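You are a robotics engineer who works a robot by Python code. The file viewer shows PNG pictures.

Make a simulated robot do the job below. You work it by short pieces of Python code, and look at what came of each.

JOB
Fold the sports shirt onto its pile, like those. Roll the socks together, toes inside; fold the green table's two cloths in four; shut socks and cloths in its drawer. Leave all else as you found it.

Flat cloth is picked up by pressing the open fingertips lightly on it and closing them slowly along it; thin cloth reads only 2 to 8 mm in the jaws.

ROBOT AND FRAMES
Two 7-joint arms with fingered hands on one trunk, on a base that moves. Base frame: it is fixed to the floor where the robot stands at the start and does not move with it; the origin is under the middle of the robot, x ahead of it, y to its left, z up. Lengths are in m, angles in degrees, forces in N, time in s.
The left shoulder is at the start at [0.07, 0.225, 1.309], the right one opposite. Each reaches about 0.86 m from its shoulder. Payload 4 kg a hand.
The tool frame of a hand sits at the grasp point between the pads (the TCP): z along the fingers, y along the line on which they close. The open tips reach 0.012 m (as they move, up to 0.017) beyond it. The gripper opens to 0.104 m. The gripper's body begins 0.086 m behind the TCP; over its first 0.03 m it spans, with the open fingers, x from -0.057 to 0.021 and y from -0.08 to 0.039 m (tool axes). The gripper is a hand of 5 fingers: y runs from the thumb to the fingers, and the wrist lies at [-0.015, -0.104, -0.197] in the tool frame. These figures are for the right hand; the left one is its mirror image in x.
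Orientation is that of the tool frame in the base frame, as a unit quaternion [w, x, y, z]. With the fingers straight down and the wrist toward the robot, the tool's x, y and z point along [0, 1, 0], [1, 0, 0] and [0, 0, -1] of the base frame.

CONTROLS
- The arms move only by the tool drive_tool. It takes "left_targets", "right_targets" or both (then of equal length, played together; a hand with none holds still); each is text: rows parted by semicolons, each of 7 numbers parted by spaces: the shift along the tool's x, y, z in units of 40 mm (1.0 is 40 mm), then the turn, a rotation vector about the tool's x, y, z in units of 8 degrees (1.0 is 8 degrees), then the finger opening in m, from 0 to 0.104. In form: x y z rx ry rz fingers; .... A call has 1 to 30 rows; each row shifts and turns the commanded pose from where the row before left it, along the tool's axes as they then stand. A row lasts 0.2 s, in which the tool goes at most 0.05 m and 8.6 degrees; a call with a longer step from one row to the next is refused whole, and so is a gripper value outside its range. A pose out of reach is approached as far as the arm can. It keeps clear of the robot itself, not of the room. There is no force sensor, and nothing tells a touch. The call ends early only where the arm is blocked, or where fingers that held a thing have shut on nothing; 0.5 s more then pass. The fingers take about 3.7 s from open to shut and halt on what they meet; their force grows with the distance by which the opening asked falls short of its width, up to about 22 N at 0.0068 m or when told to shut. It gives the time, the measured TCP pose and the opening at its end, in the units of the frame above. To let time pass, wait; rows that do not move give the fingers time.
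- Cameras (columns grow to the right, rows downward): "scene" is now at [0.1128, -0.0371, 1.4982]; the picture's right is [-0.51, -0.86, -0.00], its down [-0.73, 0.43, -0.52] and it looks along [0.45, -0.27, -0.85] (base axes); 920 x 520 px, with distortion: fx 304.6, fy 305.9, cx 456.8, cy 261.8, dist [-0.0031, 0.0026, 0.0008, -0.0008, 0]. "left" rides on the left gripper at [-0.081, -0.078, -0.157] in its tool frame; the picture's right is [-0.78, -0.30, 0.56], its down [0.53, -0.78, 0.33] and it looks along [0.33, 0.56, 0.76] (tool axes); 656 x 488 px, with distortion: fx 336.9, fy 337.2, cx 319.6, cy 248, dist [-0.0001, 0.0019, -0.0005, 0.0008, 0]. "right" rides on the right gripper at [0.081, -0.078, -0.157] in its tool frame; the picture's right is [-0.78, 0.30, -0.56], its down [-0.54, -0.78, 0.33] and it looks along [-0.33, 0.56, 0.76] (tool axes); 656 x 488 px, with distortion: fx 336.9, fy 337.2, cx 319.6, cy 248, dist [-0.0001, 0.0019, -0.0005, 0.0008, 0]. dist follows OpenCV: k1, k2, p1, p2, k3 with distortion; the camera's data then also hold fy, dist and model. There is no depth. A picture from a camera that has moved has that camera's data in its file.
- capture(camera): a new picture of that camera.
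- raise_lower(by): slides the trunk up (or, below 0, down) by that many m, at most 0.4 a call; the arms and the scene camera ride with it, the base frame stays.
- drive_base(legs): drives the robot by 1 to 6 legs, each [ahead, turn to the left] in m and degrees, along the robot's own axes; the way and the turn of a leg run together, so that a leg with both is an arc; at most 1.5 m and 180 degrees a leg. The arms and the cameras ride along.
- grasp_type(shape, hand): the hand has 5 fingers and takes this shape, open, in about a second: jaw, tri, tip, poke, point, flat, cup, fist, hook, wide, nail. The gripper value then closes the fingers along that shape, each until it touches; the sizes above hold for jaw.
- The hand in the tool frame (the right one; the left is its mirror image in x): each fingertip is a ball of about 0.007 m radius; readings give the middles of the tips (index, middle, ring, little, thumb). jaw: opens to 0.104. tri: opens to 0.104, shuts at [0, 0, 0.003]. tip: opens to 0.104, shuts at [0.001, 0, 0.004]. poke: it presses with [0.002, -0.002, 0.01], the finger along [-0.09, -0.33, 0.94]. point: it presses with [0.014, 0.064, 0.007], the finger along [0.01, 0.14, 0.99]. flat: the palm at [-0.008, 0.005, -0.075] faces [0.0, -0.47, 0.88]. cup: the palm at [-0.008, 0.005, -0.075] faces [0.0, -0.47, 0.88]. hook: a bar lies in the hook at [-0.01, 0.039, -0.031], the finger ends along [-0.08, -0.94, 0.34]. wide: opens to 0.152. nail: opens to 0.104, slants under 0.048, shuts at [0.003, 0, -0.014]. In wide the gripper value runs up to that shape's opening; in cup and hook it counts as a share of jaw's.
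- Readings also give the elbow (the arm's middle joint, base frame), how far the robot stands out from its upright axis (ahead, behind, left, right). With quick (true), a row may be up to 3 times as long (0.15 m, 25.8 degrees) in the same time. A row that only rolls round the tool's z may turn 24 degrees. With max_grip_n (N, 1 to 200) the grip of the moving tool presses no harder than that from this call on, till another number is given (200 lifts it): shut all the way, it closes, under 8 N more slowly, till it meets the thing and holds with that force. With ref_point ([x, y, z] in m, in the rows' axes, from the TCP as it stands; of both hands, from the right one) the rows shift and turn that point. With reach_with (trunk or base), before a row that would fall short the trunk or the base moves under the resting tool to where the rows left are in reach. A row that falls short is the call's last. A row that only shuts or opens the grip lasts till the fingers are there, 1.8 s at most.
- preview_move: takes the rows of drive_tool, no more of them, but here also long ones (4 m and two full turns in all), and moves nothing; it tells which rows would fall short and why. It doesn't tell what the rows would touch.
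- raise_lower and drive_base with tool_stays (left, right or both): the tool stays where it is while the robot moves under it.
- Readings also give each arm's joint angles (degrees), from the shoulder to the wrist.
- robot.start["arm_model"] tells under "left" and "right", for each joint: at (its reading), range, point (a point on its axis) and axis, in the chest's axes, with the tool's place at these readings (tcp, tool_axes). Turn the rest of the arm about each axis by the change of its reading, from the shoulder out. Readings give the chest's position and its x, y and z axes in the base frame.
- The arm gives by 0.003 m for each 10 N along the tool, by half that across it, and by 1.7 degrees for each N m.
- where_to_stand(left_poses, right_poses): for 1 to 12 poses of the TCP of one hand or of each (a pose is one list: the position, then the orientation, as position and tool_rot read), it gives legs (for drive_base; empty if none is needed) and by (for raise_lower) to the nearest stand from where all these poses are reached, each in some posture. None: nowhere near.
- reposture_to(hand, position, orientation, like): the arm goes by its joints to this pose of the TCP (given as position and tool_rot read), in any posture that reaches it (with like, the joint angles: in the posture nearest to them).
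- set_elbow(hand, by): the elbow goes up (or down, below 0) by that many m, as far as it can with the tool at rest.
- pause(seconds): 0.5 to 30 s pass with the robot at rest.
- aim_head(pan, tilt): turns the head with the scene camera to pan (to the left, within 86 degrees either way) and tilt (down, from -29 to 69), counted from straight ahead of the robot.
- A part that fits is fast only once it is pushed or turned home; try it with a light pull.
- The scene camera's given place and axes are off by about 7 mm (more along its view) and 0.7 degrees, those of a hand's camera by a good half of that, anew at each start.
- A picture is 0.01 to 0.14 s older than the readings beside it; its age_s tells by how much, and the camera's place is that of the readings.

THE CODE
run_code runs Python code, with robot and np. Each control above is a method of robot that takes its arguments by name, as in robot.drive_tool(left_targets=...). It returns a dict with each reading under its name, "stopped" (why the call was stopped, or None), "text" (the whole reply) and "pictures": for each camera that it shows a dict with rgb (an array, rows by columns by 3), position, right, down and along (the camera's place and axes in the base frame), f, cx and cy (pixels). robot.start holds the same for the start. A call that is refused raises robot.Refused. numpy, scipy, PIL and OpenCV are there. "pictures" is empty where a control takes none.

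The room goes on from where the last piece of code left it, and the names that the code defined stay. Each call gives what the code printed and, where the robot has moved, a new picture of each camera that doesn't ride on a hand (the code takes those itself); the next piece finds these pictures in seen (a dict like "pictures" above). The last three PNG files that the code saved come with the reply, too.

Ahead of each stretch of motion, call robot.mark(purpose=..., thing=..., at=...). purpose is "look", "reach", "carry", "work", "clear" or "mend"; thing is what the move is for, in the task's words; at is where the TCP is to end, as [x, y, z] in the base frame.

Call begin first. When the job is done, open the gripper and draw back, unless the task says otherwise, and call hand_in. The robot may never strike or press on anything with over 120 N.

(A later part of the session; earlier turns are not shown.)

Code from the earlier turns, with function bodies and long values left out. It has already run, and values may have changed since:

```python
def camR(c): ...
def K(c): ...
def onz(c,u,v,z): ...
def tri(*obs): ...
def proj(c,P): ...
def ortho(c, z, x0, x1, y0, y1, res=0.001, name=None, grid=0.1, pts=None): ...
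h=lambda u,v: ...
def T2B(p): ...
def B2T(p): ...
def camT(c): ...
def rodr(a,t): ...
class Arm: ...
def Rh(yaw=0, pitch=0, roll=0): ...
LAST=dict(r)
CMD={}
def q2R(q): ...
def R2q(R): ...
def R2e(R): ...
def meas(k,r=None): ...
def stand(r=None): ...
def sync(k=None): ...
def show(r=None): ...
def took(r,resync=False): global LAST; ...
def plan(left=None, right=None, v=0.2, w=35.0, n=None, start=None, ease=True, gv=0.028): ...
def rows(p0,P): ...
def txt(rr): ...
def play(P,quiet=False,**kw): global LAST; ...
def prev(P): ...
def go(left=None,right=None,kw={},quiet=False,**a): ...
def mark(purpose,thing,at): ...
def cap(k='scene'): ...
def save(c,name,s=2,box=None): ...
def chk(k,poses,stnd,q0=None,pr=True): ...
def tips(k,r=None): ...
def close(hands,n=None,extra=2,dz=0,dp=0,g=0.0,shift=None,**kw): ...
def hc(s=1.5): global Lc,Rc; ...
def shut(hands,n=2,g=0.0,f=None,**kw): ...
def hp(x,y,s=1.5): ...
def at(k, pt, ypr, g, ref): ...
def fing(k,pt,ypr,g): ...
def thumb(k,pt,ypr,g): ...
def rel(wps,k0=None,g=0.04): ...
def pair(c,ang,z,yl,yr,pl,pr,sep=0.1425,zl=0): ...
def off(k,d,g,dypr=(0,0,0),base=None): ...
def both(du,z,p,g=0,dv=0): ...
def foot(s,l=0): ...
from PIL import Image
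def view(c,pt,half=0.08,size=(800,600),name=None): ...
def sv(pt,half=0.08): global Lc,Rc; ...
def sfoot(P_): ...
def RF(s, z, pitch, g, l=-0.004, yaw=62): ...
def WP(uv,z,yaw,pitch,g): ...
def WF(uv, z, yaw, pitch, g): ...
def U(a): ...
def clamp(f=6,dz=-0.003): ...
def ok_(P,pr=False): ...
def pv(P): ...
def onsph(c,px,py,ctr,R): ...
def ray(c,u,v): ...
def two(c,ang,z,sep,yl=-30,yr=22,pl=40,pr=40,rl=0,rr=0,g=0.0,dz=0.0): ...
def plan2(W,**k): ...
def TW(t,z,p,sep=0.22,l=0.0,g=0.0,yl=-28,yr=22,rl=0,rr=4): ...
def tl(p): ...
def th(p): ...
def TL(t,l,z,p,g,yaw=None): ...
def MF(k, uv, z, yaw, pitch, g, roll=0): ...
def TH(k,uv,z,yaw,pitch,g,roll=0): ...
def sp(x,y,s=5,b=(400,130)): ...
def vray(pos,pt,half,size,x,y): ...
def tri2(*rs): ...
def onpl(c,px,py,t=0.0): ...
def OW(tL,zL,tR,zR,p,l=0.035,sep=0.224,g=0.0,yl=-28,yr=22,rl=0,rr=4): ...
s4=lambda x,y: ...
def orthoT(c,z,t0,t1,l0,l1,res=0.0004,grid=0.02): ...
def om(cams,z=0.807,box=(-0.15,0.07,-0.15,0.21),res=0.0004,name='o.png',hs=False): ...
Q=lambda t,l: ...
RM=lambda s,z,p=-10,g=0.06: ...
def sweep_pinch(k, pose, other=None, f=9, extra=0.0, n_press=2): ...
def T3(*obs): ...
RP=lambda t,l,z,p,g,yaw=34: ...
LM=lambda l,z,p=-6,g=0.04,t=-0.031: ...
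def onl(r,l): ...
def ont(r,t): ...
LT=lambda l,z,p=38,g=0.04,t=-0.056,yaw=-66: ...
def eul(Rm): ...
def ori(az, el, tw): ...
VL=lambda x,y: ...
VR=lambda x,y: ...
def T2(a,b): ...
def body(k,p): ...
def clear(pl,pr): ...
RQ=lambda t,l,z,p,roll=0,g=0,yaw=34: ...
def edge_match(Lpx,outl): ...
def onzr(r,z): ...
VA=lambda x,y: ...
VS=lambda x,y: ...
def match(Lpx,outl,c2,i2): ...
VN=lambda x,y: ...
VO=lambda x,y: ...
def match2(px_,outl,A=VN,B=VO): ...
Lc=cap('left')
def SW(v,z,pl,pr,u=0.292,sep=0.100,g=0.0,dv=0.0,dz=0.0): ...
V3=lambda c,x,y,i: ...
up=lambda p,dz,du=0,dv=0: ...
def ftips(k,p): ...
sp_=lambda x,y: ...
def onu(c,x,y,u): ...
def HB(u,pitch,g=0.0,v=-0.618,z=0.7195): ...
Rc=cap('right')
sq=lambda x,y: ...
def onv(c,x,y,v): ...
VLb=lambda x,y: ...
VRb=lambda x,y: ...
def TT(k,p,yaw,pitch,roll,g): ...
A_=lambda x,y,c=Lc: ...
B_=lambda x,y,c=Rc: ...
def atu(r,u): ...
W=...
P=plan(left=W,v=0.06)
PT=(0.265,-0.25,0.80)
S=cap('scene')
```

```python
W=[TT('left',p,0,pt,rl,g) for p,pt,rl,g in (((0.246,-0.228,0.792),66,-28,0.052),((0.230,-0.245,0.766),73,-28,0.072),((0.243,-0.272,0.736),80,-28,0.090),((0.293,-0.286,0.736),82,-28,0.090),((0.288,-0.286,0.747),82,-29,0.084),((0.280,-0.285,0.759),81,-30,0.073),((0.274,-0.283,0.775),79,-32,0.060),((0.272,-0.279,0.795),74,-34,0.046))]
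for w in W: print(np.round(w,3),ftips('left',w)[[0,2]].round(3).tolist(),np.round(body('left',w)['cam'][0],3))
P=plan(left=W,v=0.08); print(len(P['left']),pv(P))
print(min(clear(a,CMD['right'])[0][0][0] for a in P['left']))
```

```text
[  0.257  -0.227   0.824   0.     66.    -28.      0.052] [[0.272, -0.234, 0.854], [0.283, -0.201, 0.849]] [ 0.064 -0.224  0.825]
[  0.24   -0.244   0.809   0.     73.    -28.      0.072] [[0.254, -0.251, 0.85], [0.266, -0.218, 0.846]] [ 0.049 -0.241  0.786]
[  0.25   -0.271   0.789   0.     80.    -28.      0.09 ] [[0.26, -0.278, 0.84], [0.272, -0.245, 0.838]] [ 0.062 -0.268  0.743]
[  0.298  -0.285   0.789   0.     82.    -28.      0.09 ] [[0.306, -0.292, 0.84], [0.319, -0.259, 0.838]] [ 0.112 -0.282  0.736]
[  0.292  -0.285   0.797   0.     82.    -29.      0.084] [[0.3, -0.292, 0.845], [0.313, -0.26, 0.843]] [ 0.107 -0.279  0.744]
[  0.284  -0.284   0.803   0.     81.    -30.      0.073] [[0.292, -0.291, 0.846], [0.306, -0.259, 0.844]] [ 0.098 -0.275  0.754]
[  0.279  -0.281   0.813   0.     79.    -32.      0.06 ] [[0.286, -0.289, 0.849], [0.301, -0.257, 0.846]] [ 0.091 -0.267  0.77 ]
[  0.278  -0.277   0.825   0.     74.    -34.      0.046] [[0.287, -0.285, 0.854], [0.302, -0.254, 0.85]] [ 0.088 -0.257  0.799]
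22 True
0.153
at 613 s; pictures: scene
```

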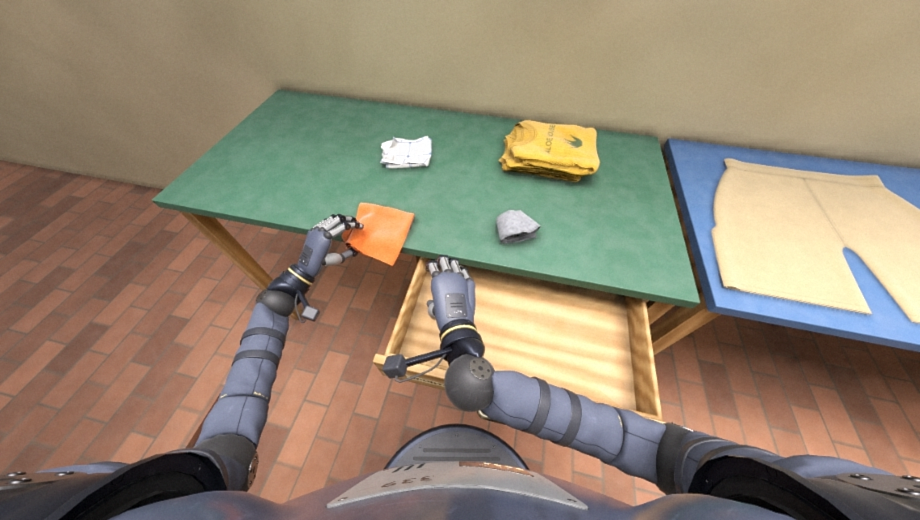

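```python
mark('mend','orange cloth',W[-1])
go(left=W[:4],v=0.08)
hc()
PT=(0.265,-0.255,0.785)
Image.fromarray(np.hstack([view(Lc,PT,0.09,(900,700)),view(Rc,PT,0.09,(900,700))])).save('v.png')
```

```text
t 616.8 stopped None stand [-0.234  -0.5879  1.1895 13.1691] out [0.62, 0.27, 0.38, 0.38]
  left [  0.2978  -0.2846   0.7886   0.2394  81.8949 -28.2152   0.0909] err [ 0.0001  0.     -0.0003] q [16.8, 5.8, 9.5, 42.4, 139.4, -77.1, -131.9] elb [-0.116 -0.292  0.881]
  right [ 0.1697 -0.4406  0.864  10.1834 37.8433 19.525   0.0538] err [-0.0003 -0.0006 -0.001 ] q [11.8, 18.0, -69.4, 119.1, -50.3, -67.3, 82.5] elb [-0.025 -0.857  0.878]
at 617 s; pictures: scene, h.png, v.png
```

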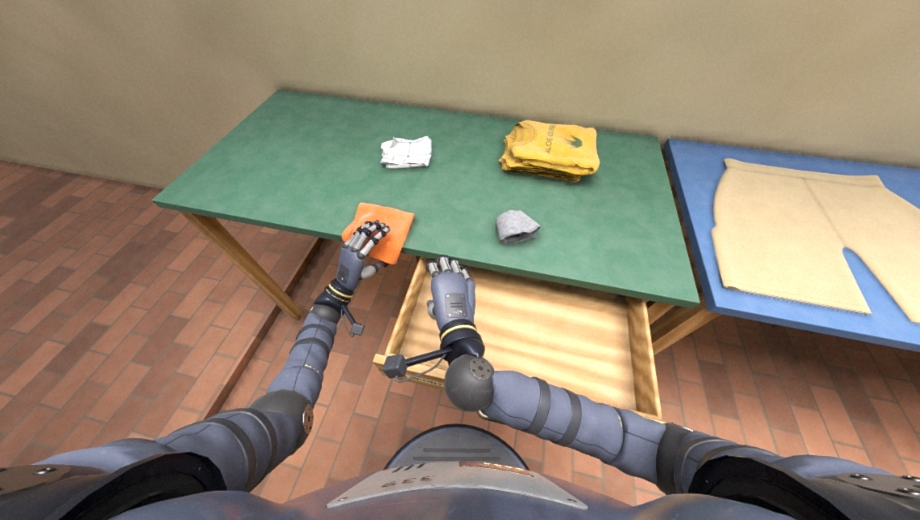

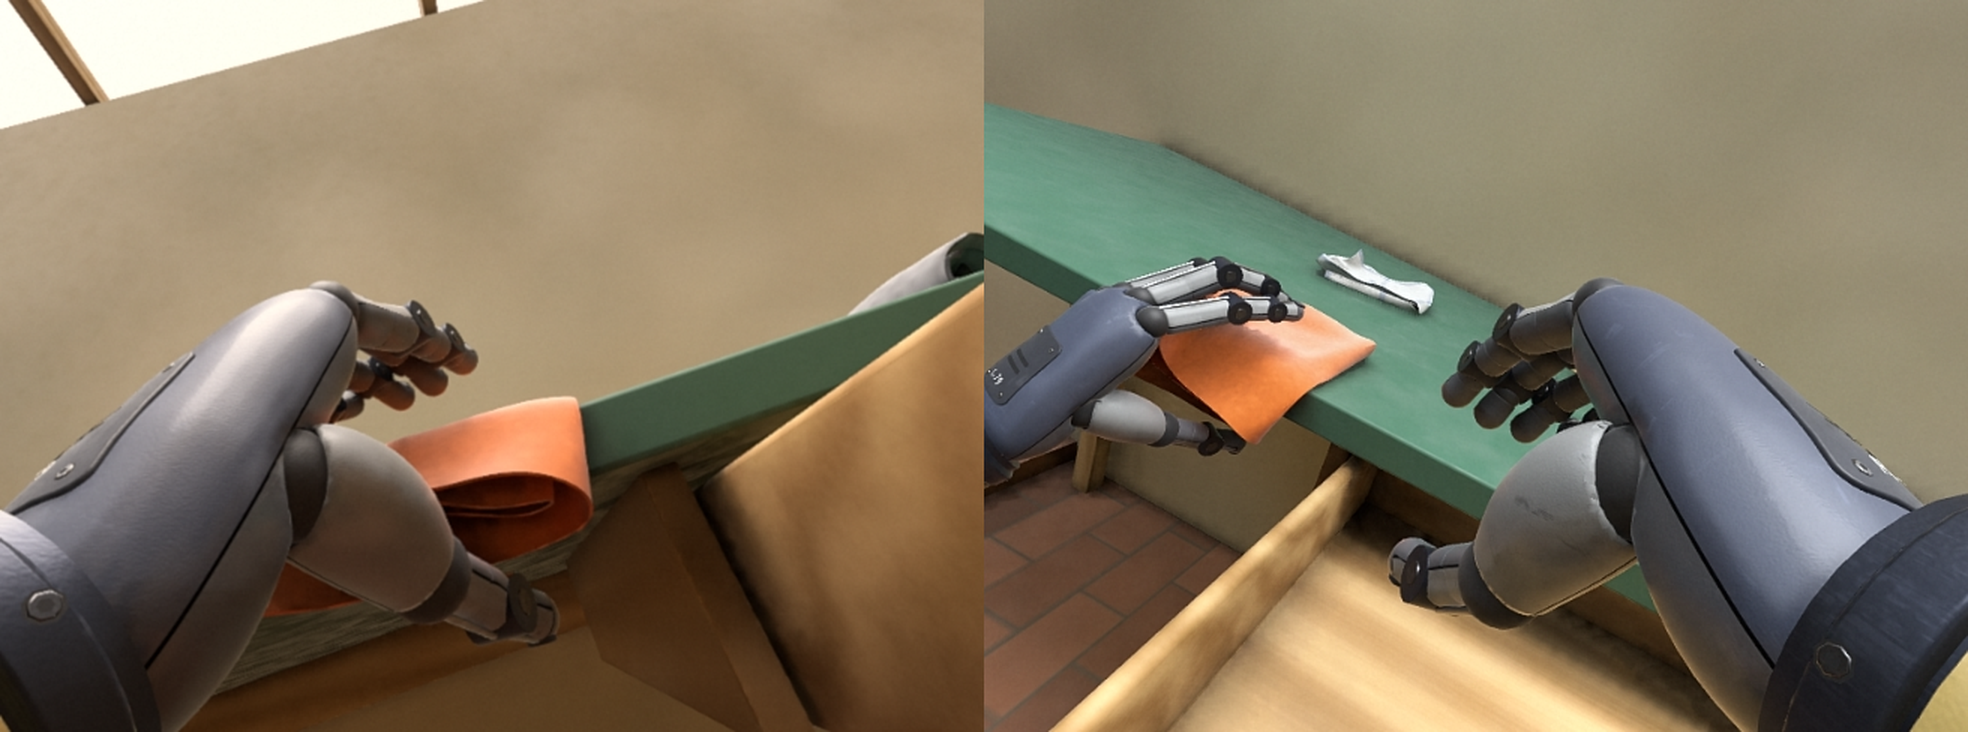

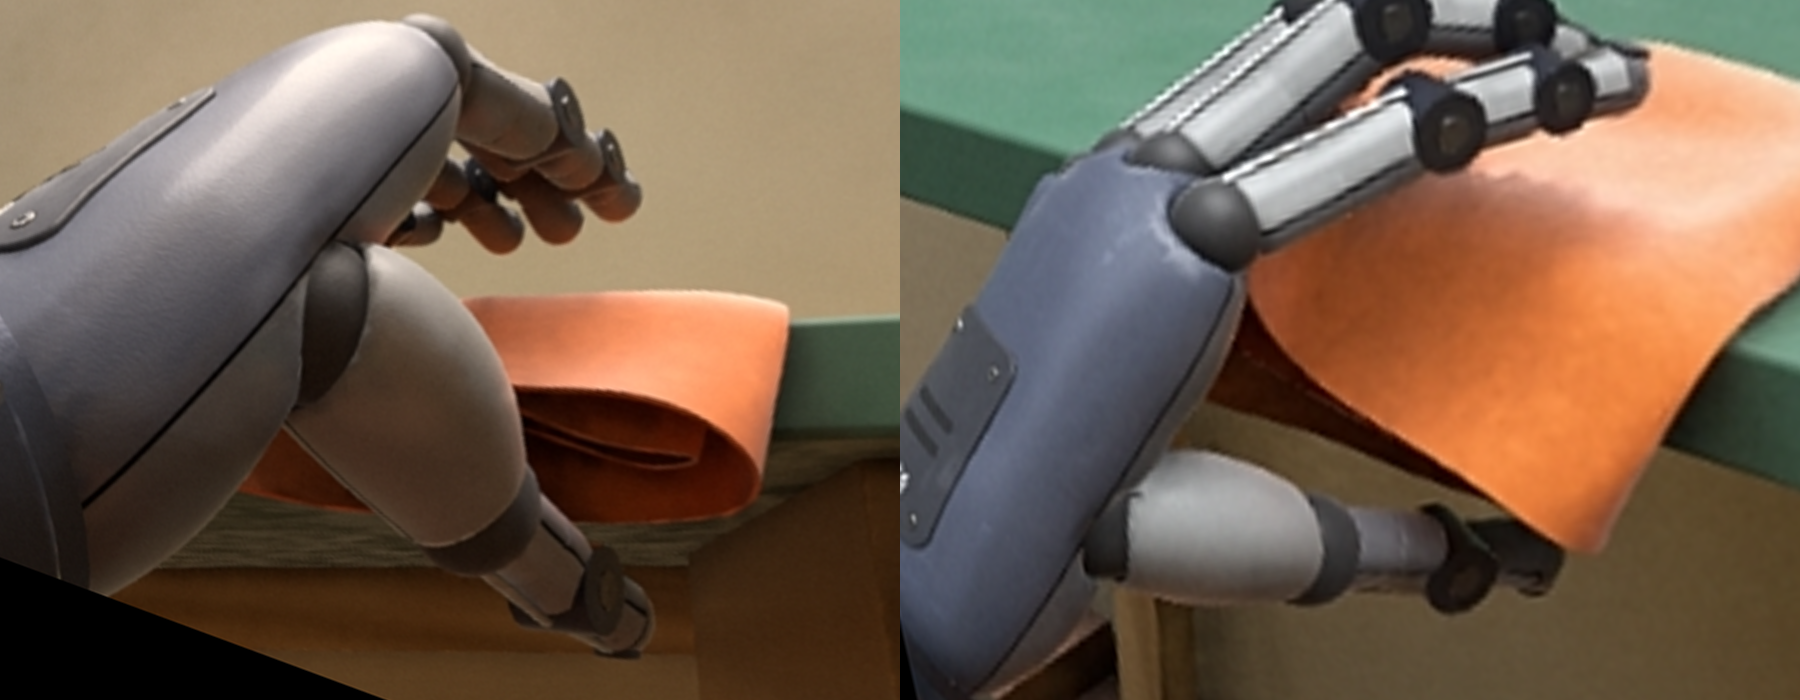

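```python
go(left=W[4:],v=0.05)
hc()
PT=(0.26,-0.265,0.80)
Image.fromarray(np.hstack([view(Lc,PT,0.08,(900,700)),view(Rc,PT,0.09,(900,700))])).save('v.png')
print(tips('left'))
```

```text
t 619.3 stopped None stand [-0.2342 -0.5878  1.1893 13.1641] out [0.61, 0.27, 0.41, 0.38]
  left [  0.2785  -0.277    0.8248   0.0746  73.8955 -34.1615   0.0462] err [ 0.0003  0.0003 -0.0007] q [8.5, 11.2, 5.4, 63.9, 137.0, -64.7, -112.9] elb [-0.167 -0.273  0.873]
  right [ 0.1697 -0.4405  0.864  10.1834 37.8433 19.525   0.0538] err [-0.0003 -0.0005 -0.001 ] q [11.8, 18.0, -69.4, 119.1, -50.3, -67.3, 82.5] elb [-0.025 -0.857  0.878]
[[ 0.2861 -0.2843  0.8525]
 [ 0.2949 -0.2697  0.85  ]
 [ 0.3005 -0.2551  0.8474]
 [ 0.3004 -0.2349  0.85  ]
 [ 0.2725 -0.2786  0.7941]]
at 619 s; pictures: scene, h.png, v.png
```

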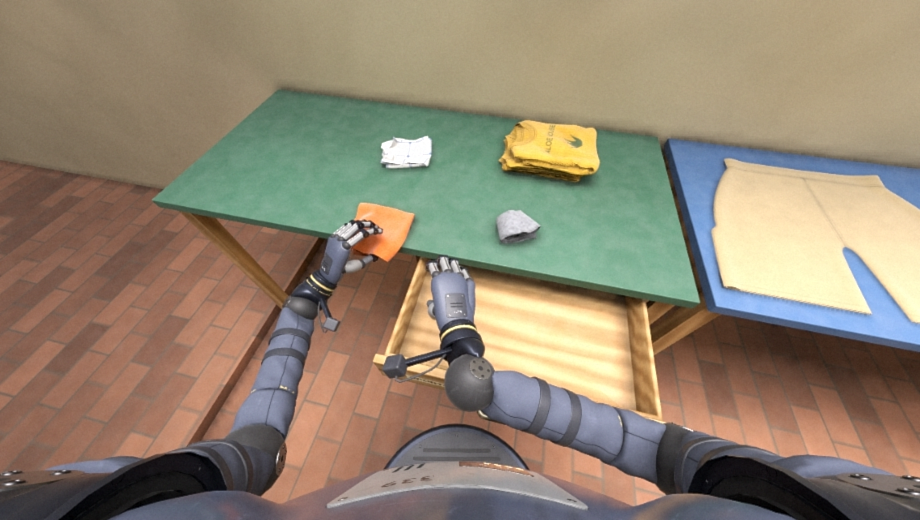

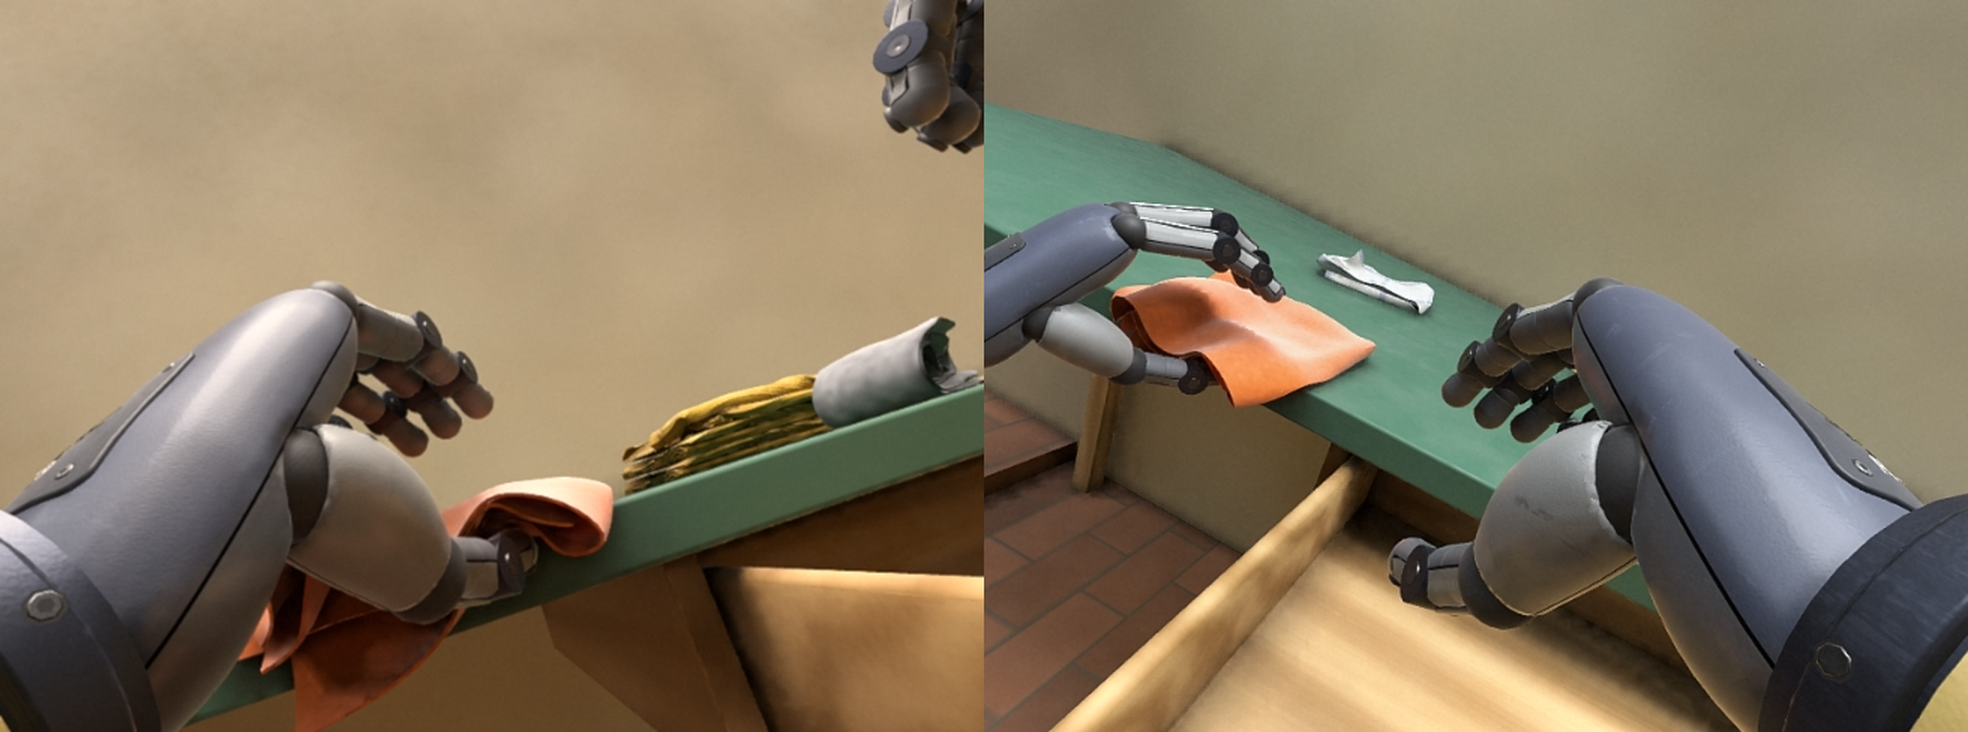

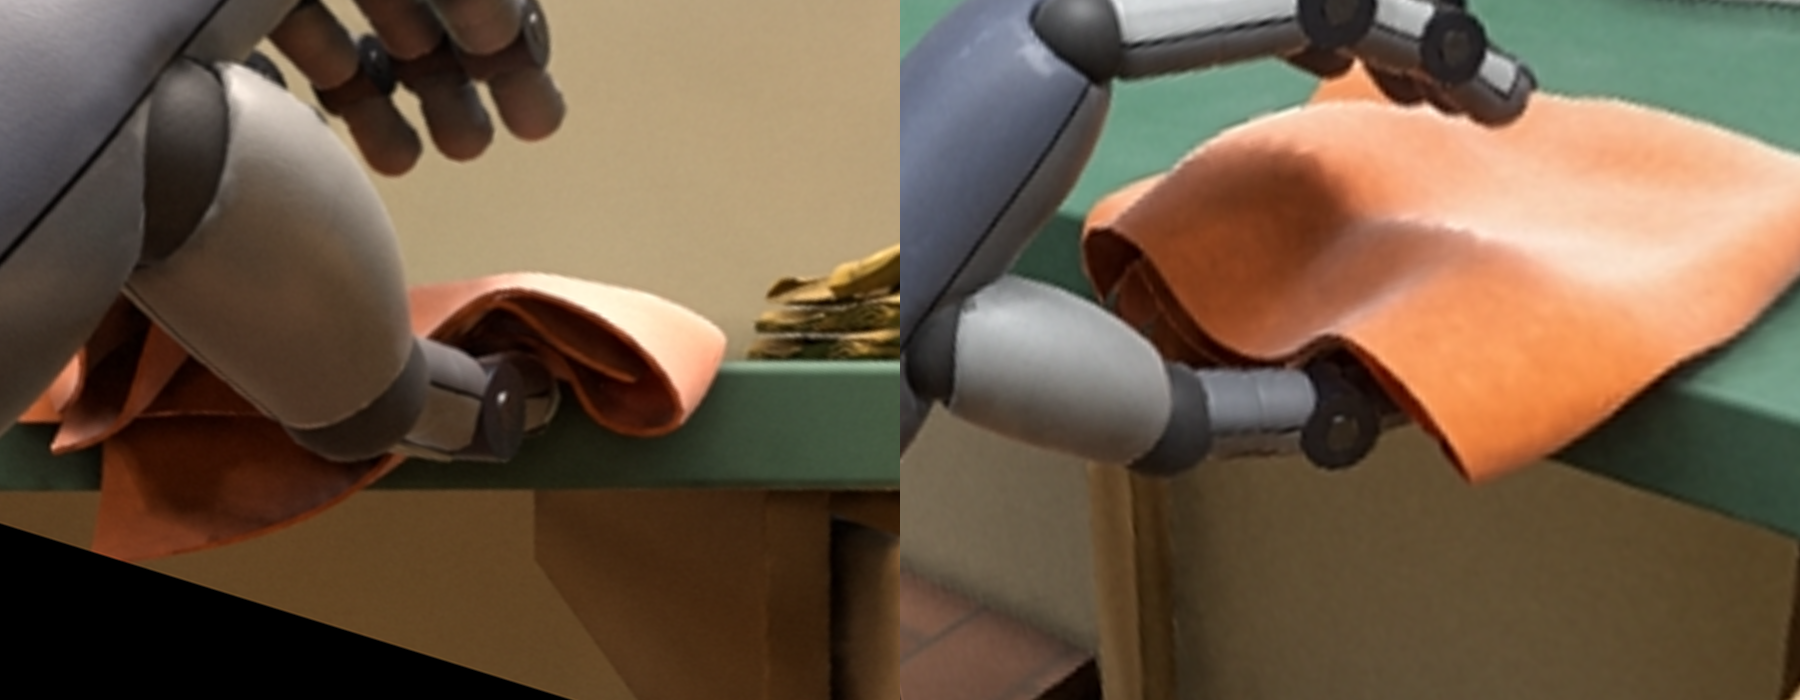

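```python
A_=lambda x,y,c=Lc:vray(c['position'],(0.26,-0.265,0.80),0.08,(900,700),x,y)
B_=lambda x,y,c=Rc:vray(c['position'],(0.26,-0.265,0.80),0.09,(900,700),x-900,y)
print('spine end',tri2(A_(680,428),B_(1473,483)))
print('arch top',tri2(A_(515,289),B_(1335,335)))
print('spine at edge',tri2(A_(725,342),B_(1640,405)))
print('inner spine',[atu(A_(633,378),u) for u in (0.255,0.265)],'L1 low',[atu(A_(640,436),u) for u in (0.255,0.265)],'L1 on thumb',[atu(A_(560,375),u) for u in (0.26,0.27)])
print('L1 corner',[atu(A_(95,555),u) for u in (0.265,0.275)],'L2 edge',[atu(A_(200,413),u) for u in (0.265,0.275)])
S=cap('scene')
Image.fromarray(np.hstack([view(Lc,(0.265,-0.29,0.80),0.035,(700,700)),view(Rc,(0.265,-0.285,0.80),0.04,(700,700)),view(S,(0.27,-0.27,0.80),0.08,(600,700))])).save('v.png')
```

```text
spine end (array([ 0.247 , -0.3023,  0.7873]), [0.0005, 0.0005])
arch top (array([ 0.2436, -0.2739,  0.8107]), [0.0014, 0.0014])
spine at edge (array([ 0.2747, -0.3209,  0.8002]), [0.0021, 0.0021])
inner spine [array([ 0.255 , -0.2967,  0.7951]), array([ 0.265 , -0.299 ,  0.7949])] L1 low [array([ 0.255 , -0.2979,  0.785 ]), array([ 0.265 , -0.3003,  0.7842])] L1 on thumb [array([ 0.26  , -0.2847,  0.7955]), array([ 0.27  , -0.2863,  0.7954])]
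L1 corner [array([ 0.265 , -0.2015,  0.7633]), array([ 0.275 , -0.1984,  0.7613])] L2 edge [array([ 0.265 , -0.22  ,  0.7887]), array([ 0.275 , -0.218 ,  0.7881])]
at 619 s; pictures: v.png
```

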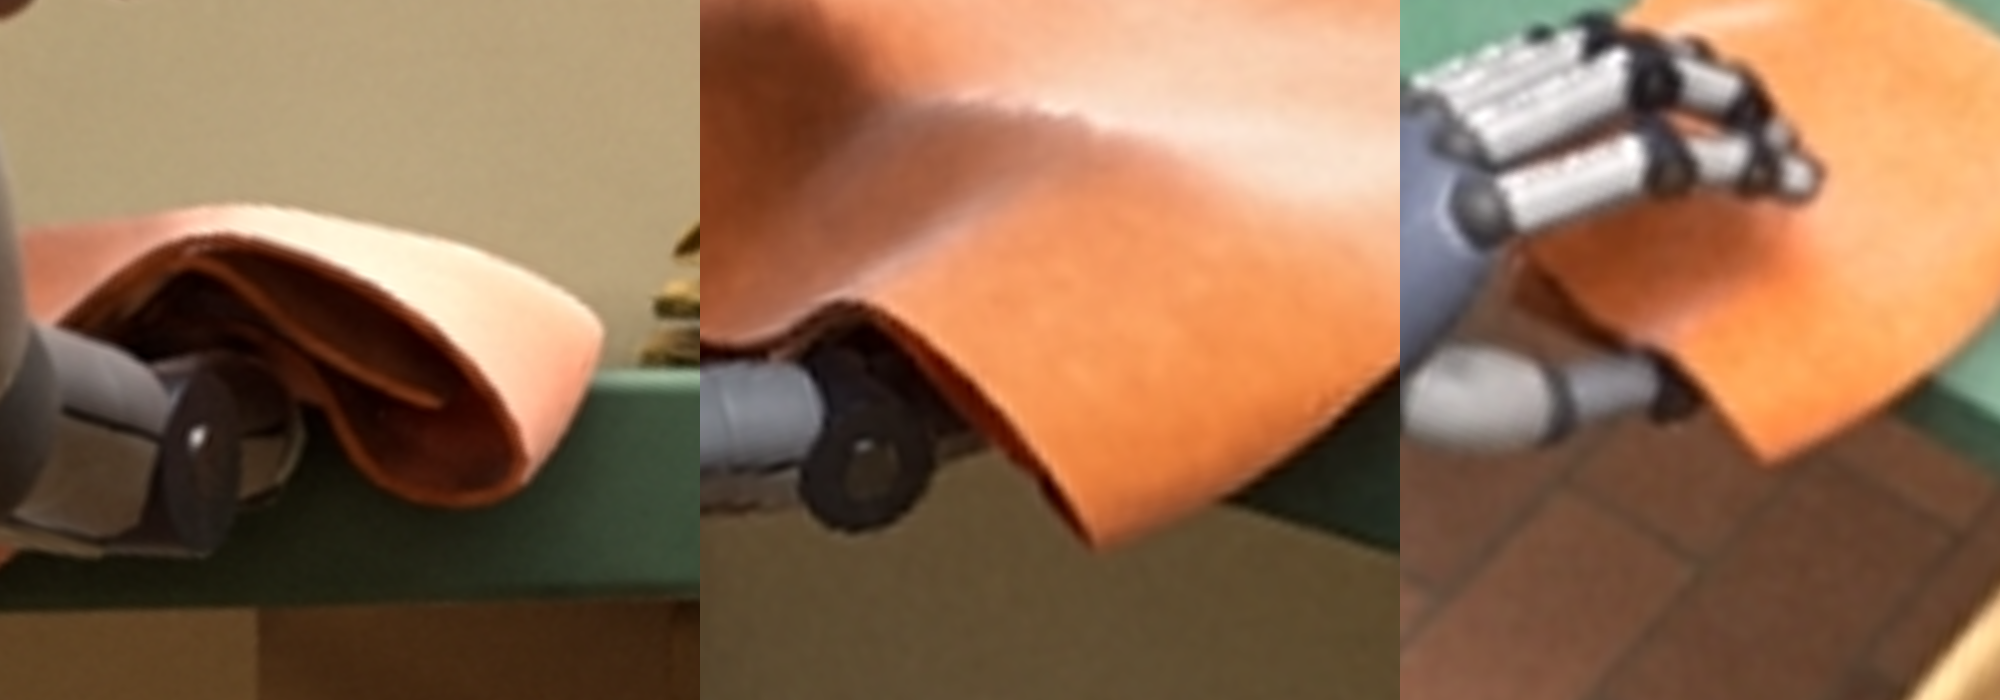

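```python
L1=TT('left',(0.271,-0.254,0.808),0,72,-34,0.036)
Rpre=TT('right',(0.243,-0.345,0.783),0,50,38,0.060)
Rin=TT('right',(0.270,-0.303,0.776),0,52,38,0.060)
Rcl=[0.268,-0.299,0.822,0,52,38,0.0]
for r_ in (Rpre,Rin,Rcl):
    print(np.round(r_,3),clear(L1,r_)[0]); print({n:np.round(np.r_[v[0][:2],v[0][2]-v[1]],3).tolist() for n,v in body('right',r_).items() if n in('thenar','wrist','ring','palm','cam','litpip')}); print(ftips('right',r_).tolist())
print(pv(plan(left=[L1,L1,L1],right=[Rpre,Rin,Rcl],v=0.1)))
```

```text
[ 0.266 -0.347  0.814  0.    50.    38.     0.06 ] [(np.float64(0.066), 'idx', 'idx'), (np.float64(0.078), 'th', 'idx')]
{'cam': [0.083, -0.38, 0.837], 'wrist': [0.087, -0.48, 0.783], 'ring': [0.137, -0.451, 0.79], 'palm': [0.192, -0.424, 0.814], 'litpip': [0.29, -0.415, 0.848], 'thenar': [0.197, -0.384, 0.786]}
[[0.2892, -0.339, 0.8422], [0.2966, -0.3523, 0.8359], [0.3031, -0.3693, 0.8305], [0.3045, -0.3867, 0.8332], [0.243, -0.345, 0.783]]
[ 0.292 -0.305  0.807  0.    52.    38.     0.06 ] [(np.float64(0.036), 'idx', 'idx'), (np.float64(0.043), 'th', 'th')]
{'cam': [0.107, -0.338, 0.825], 'wrist': [0.112, -0.438, 0.77], 'ring': [0.163, -0.409, 0.779], 'palm': [0.217, -0.382, 0.805], 'litpip': [0.314, -0.373, 0.842], 'thenar': [0.223, -0.342, 0.777]}
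[[0.3141, -0.297, 0.8368], [0.3217, -0.3103, 0.8308], [0.3284, -0.3273, 0.8255], [0.3297, -0.3447, 0.8283], [0.27, -0.303, 0.776]]
[ 0.268 -0.299  0.822  0.    52.    38.     0.   ] [(np.float64(0.027), 'th', 'idx'), (np.float64(0.028), 'th', 'th')]
{'cam': [0.083, -0.332, 0.839], 'wrist': [0.089, -0.432, 0.785], 'ring': [0.139, -0.403, 0.794], 'palm': [0.193, -0.376, 0.82], 'litpip': [0.278, -0.367, 0.841], 'thenar': [0.206, -0.336, 0.8]}
[[0.2721, -0.2911, 0.8277], [0.2797, -0.3045, 0.8217], [0.2864, -0.3214, 0.8165], [0.2877, -0.3389, 0.8193], [0.2649, -0.2972, 0.8142]]
True
at 619 s; pictures: scene
```

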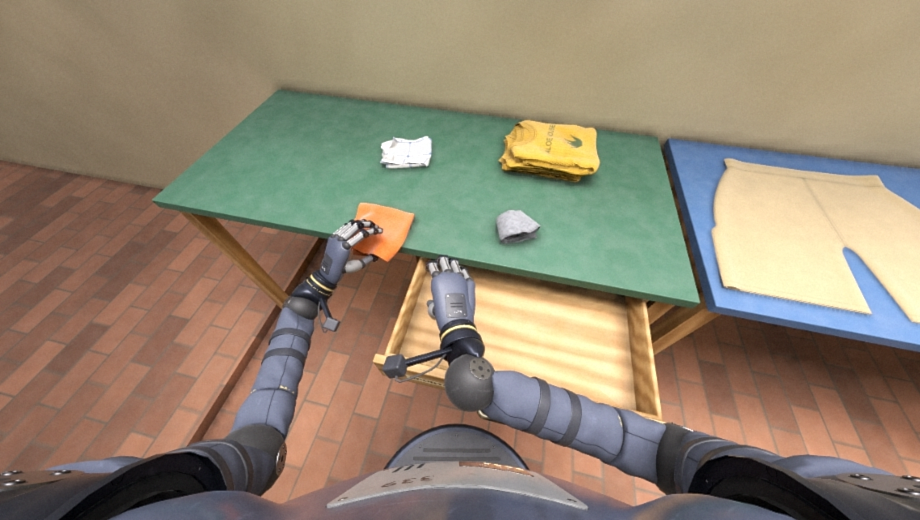

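```python
mark('reach','orange cloth',Rcl)
La=TT('left',(0.271,-0.268,0.804),0,73,-34,0.041)
go(left=[La,L1],right=[[0.225,-0.385,0.838,4,45,30,0.06],Rpre],v=0.10)
hc()
PT=(0.26,-0.275,0.805)
Image.fromarray(np.hstack([view(Lc,PT,0.07,(900,700)),view(Rc,PT,0.07,(900,700))])).save('v.png')
```

```text
t 621.9 stopped None stand [-0.234  -0.5879  1.1901 13.1641] out [0.62, 0.27, 0.44, 0.31]
  left [  0.2771  -0.2527   0.8323   0.0256  71.7979 -34.1018   0.0337] err [ 0.0005 -0.0004 -0.0012] q [8.8, 14.0, 6.0, 64.8, 136.5, -63.5, -108.7] elb [-0.17  -0.258  0.877]
  right [ 0.2657 -0.347   0.8131 -0.1787 49.9659 38.1725  0.0591] err [ 0.     -0.0002 -0.0005] q [21.8, 5.9, -69.4, 79.3, -78.3, -49.5, 126.2] elb [ 0.015 -0.777  0.886]
at 622 s; pictures: scene, h.png, v.png
```

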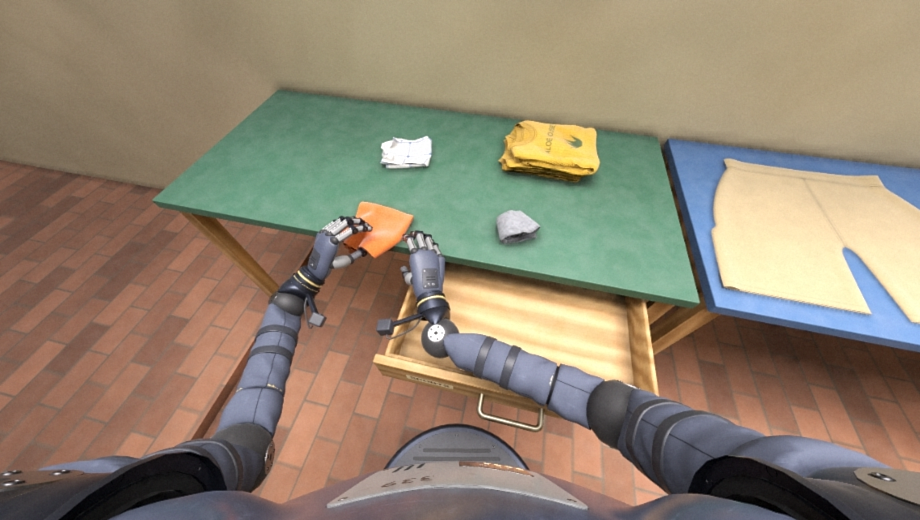

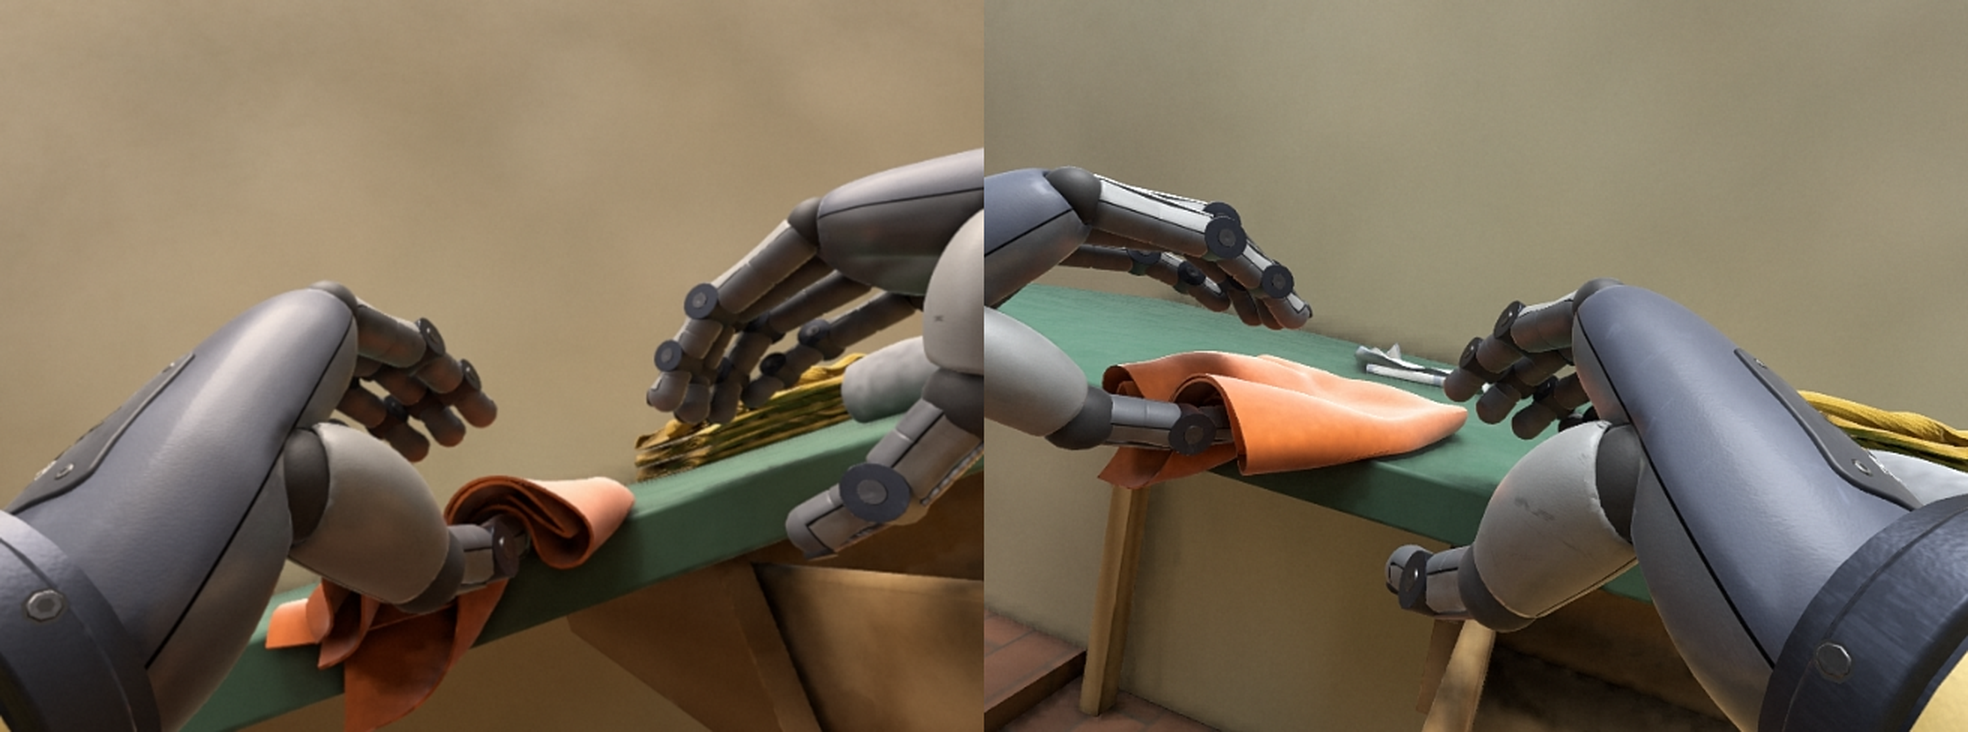

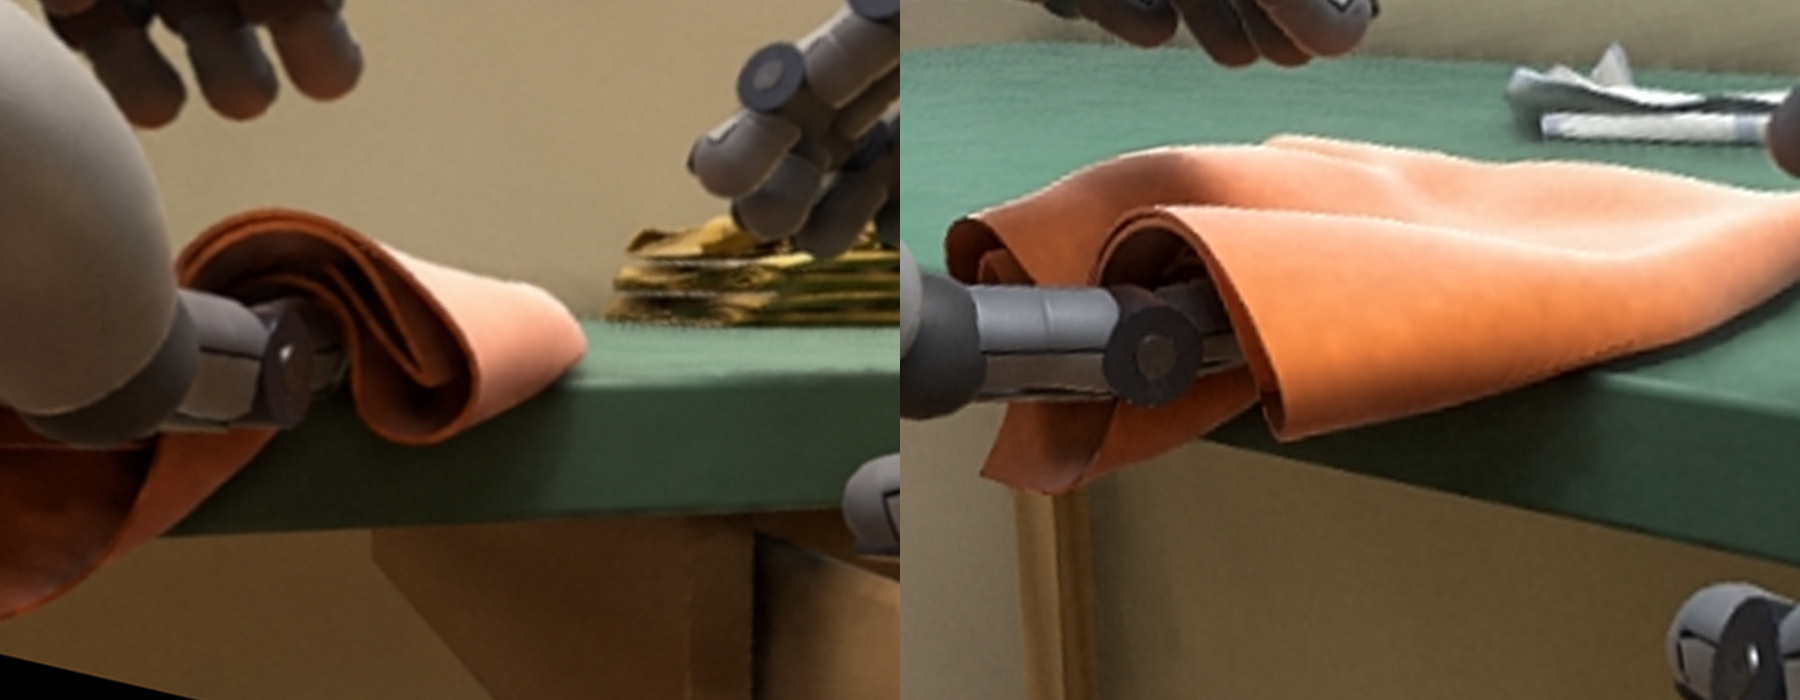

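```python
mark('reach','orange cloth',(0.288,-0.275,0.872))
Lq=TT('left',(0.272,-0.276,0.809),0,70,-34,0.024)
go(left=[Lq],v=0.04,quiet=True)
Lp=[0.275,-0.275,0.823,0,68,-34,0.0]
n=5; P={'left':np.array([np.r_[CMD['left'][:6]+(np.array(Lp[:6])-CMD['left'][:6])*min(1,(i+1)/4),0] for i in range(n+1)])}
play(P,max_grip_n=7.5)
print(LAST['left_fingertips'])
hc()
PT=(0.28,-0.28,0.815)
Image.fromarray(np.hstack([view(Lc,PT,0.07,(900,700)),view(Rc,PT,0.08,(900,700))])).save('v.png')
```

```text
t 625.1 stopped None stand [-0.2341 -0.5879  1.1901 13.1641] out [0.6, 0.27, 0.41, 0.31]
  left [  0.2753  -0.2754   0.822    0.2861  67.9761 -34.2926   0.    ] err [ 0.0003 -0.0004 -0.001 ] q [6.0, 12.8, 4.4, 69.4, 133.7, -58.3, -106.0] elb [-0.182 -0.268  0.873]
  right [ 0.2656 -0.3473  0.813  -0.154  50.038  38.0659  0.0591] err [-0.     -0.0005 -0.0006] q [21.7, 5.9, -69.3, 79.3, -78.2, -49.5, 126.0] elb [ 0.014 -0.776  0.886]
[[-0.0073, 0.0039, 0.0046], [0.0118, 0.005, 0.0046], [0.029, 0.0008, 0.0016], [0.0423, 0.0017, -0.0117], [-0.0002, -0.011, 0.005]]
at 625 s; pictures: scene, h.png, v.png
```

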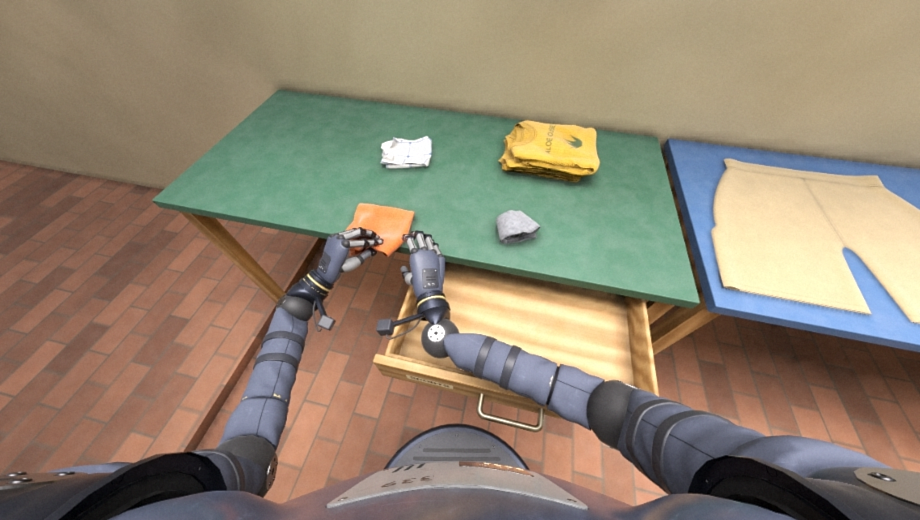

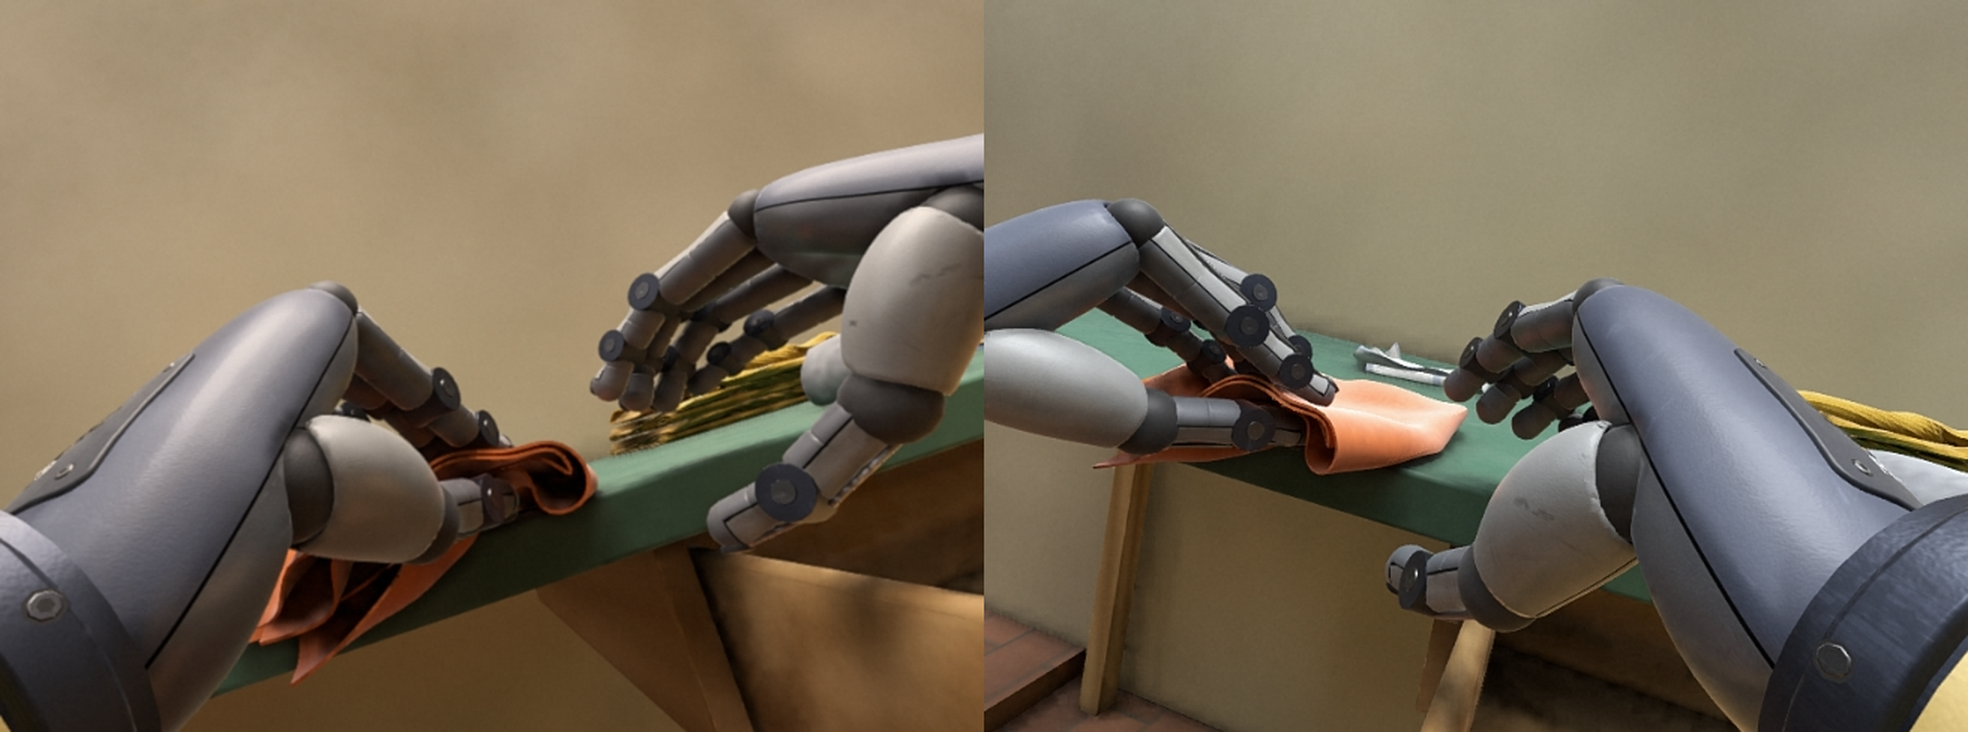

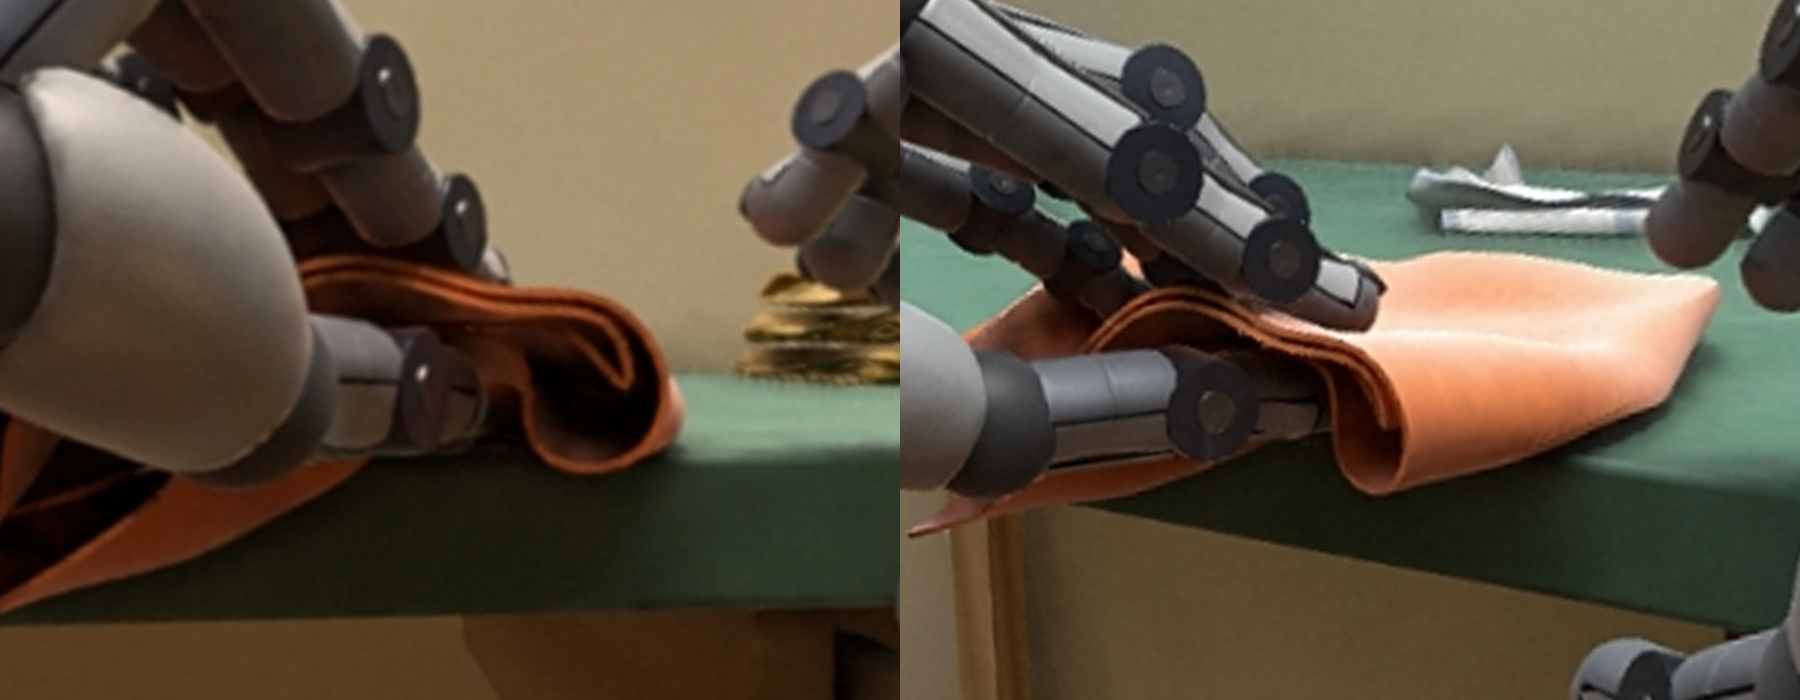

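```python
for tw in (30,-30):
    e=ori(85,30,tw); print(tw,np.round(e,1),Rh(*e)[:,1].round(2))
```

```text
30 [134.1  48.6 -40.9] [-0.46  0.47  0.75]
-30 [35.9 48.6 40.9] [0.54 0.39 0.75]
at 625 s; pictures: none, as the robot has not moved
```

```python
eR=list(ori(85,30,-28))
Lu=[0.284,-0.275,0.868,0,54,-34,0]
Rp2=[0.300,-0.372,0.856]+eR+[0.05]
Wl=[[0.277,-0.275,0.846,0,62,-34,0],Lu]; Wr=[[0.275,-0.362,0.842,18,49,39,0.055],Rp2]
for a,b in zip(Wl,Wr): print(clear(a,b)[0],ftips('right',b)[:,2].min())
P=plan(left=Wl,right=Wr,v=0.06); assert pv(P)
play(P)
hc(); S=cap('scene')
PT=(0.31,-0.29,0.835)
Image.fromarray(np.hstack([view(Lc,PT,0.08,(700,700)),view(Rc,PT,0.09,(700,700)),view(S,(0.31,-0.26,0.82),0.11,(600,700))])).save('v.png')
print(Lc['position'],Rc['position'],LAST['left_fingertips'])
```

```text
[(np.float64(0.053), 'idx', 'idx'), (np.float64(0.064), 'th', 'idx')] 0.8137
[(np.float64(0.06), 'idx', 'idx'), (np.float64(0.069), 'th', 'idx')] 0.8293
['right hand would fall short: row 7, 8 (row 7: joint 7 at its end (1 is at the shoulder); short by 0.006 m and 3.0 degrees; another posture of the arm reaches the last pose; with reach_with the robot looks for a place from which th']
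Traceback (most recent call last):
  File "code251", line 7, in <module>
    P=plan(left=Wl,right=Wr,v=0.06); assert pv(P)
                                            ~~^^^
AssertionError
at 625 s; pictures: scene
```

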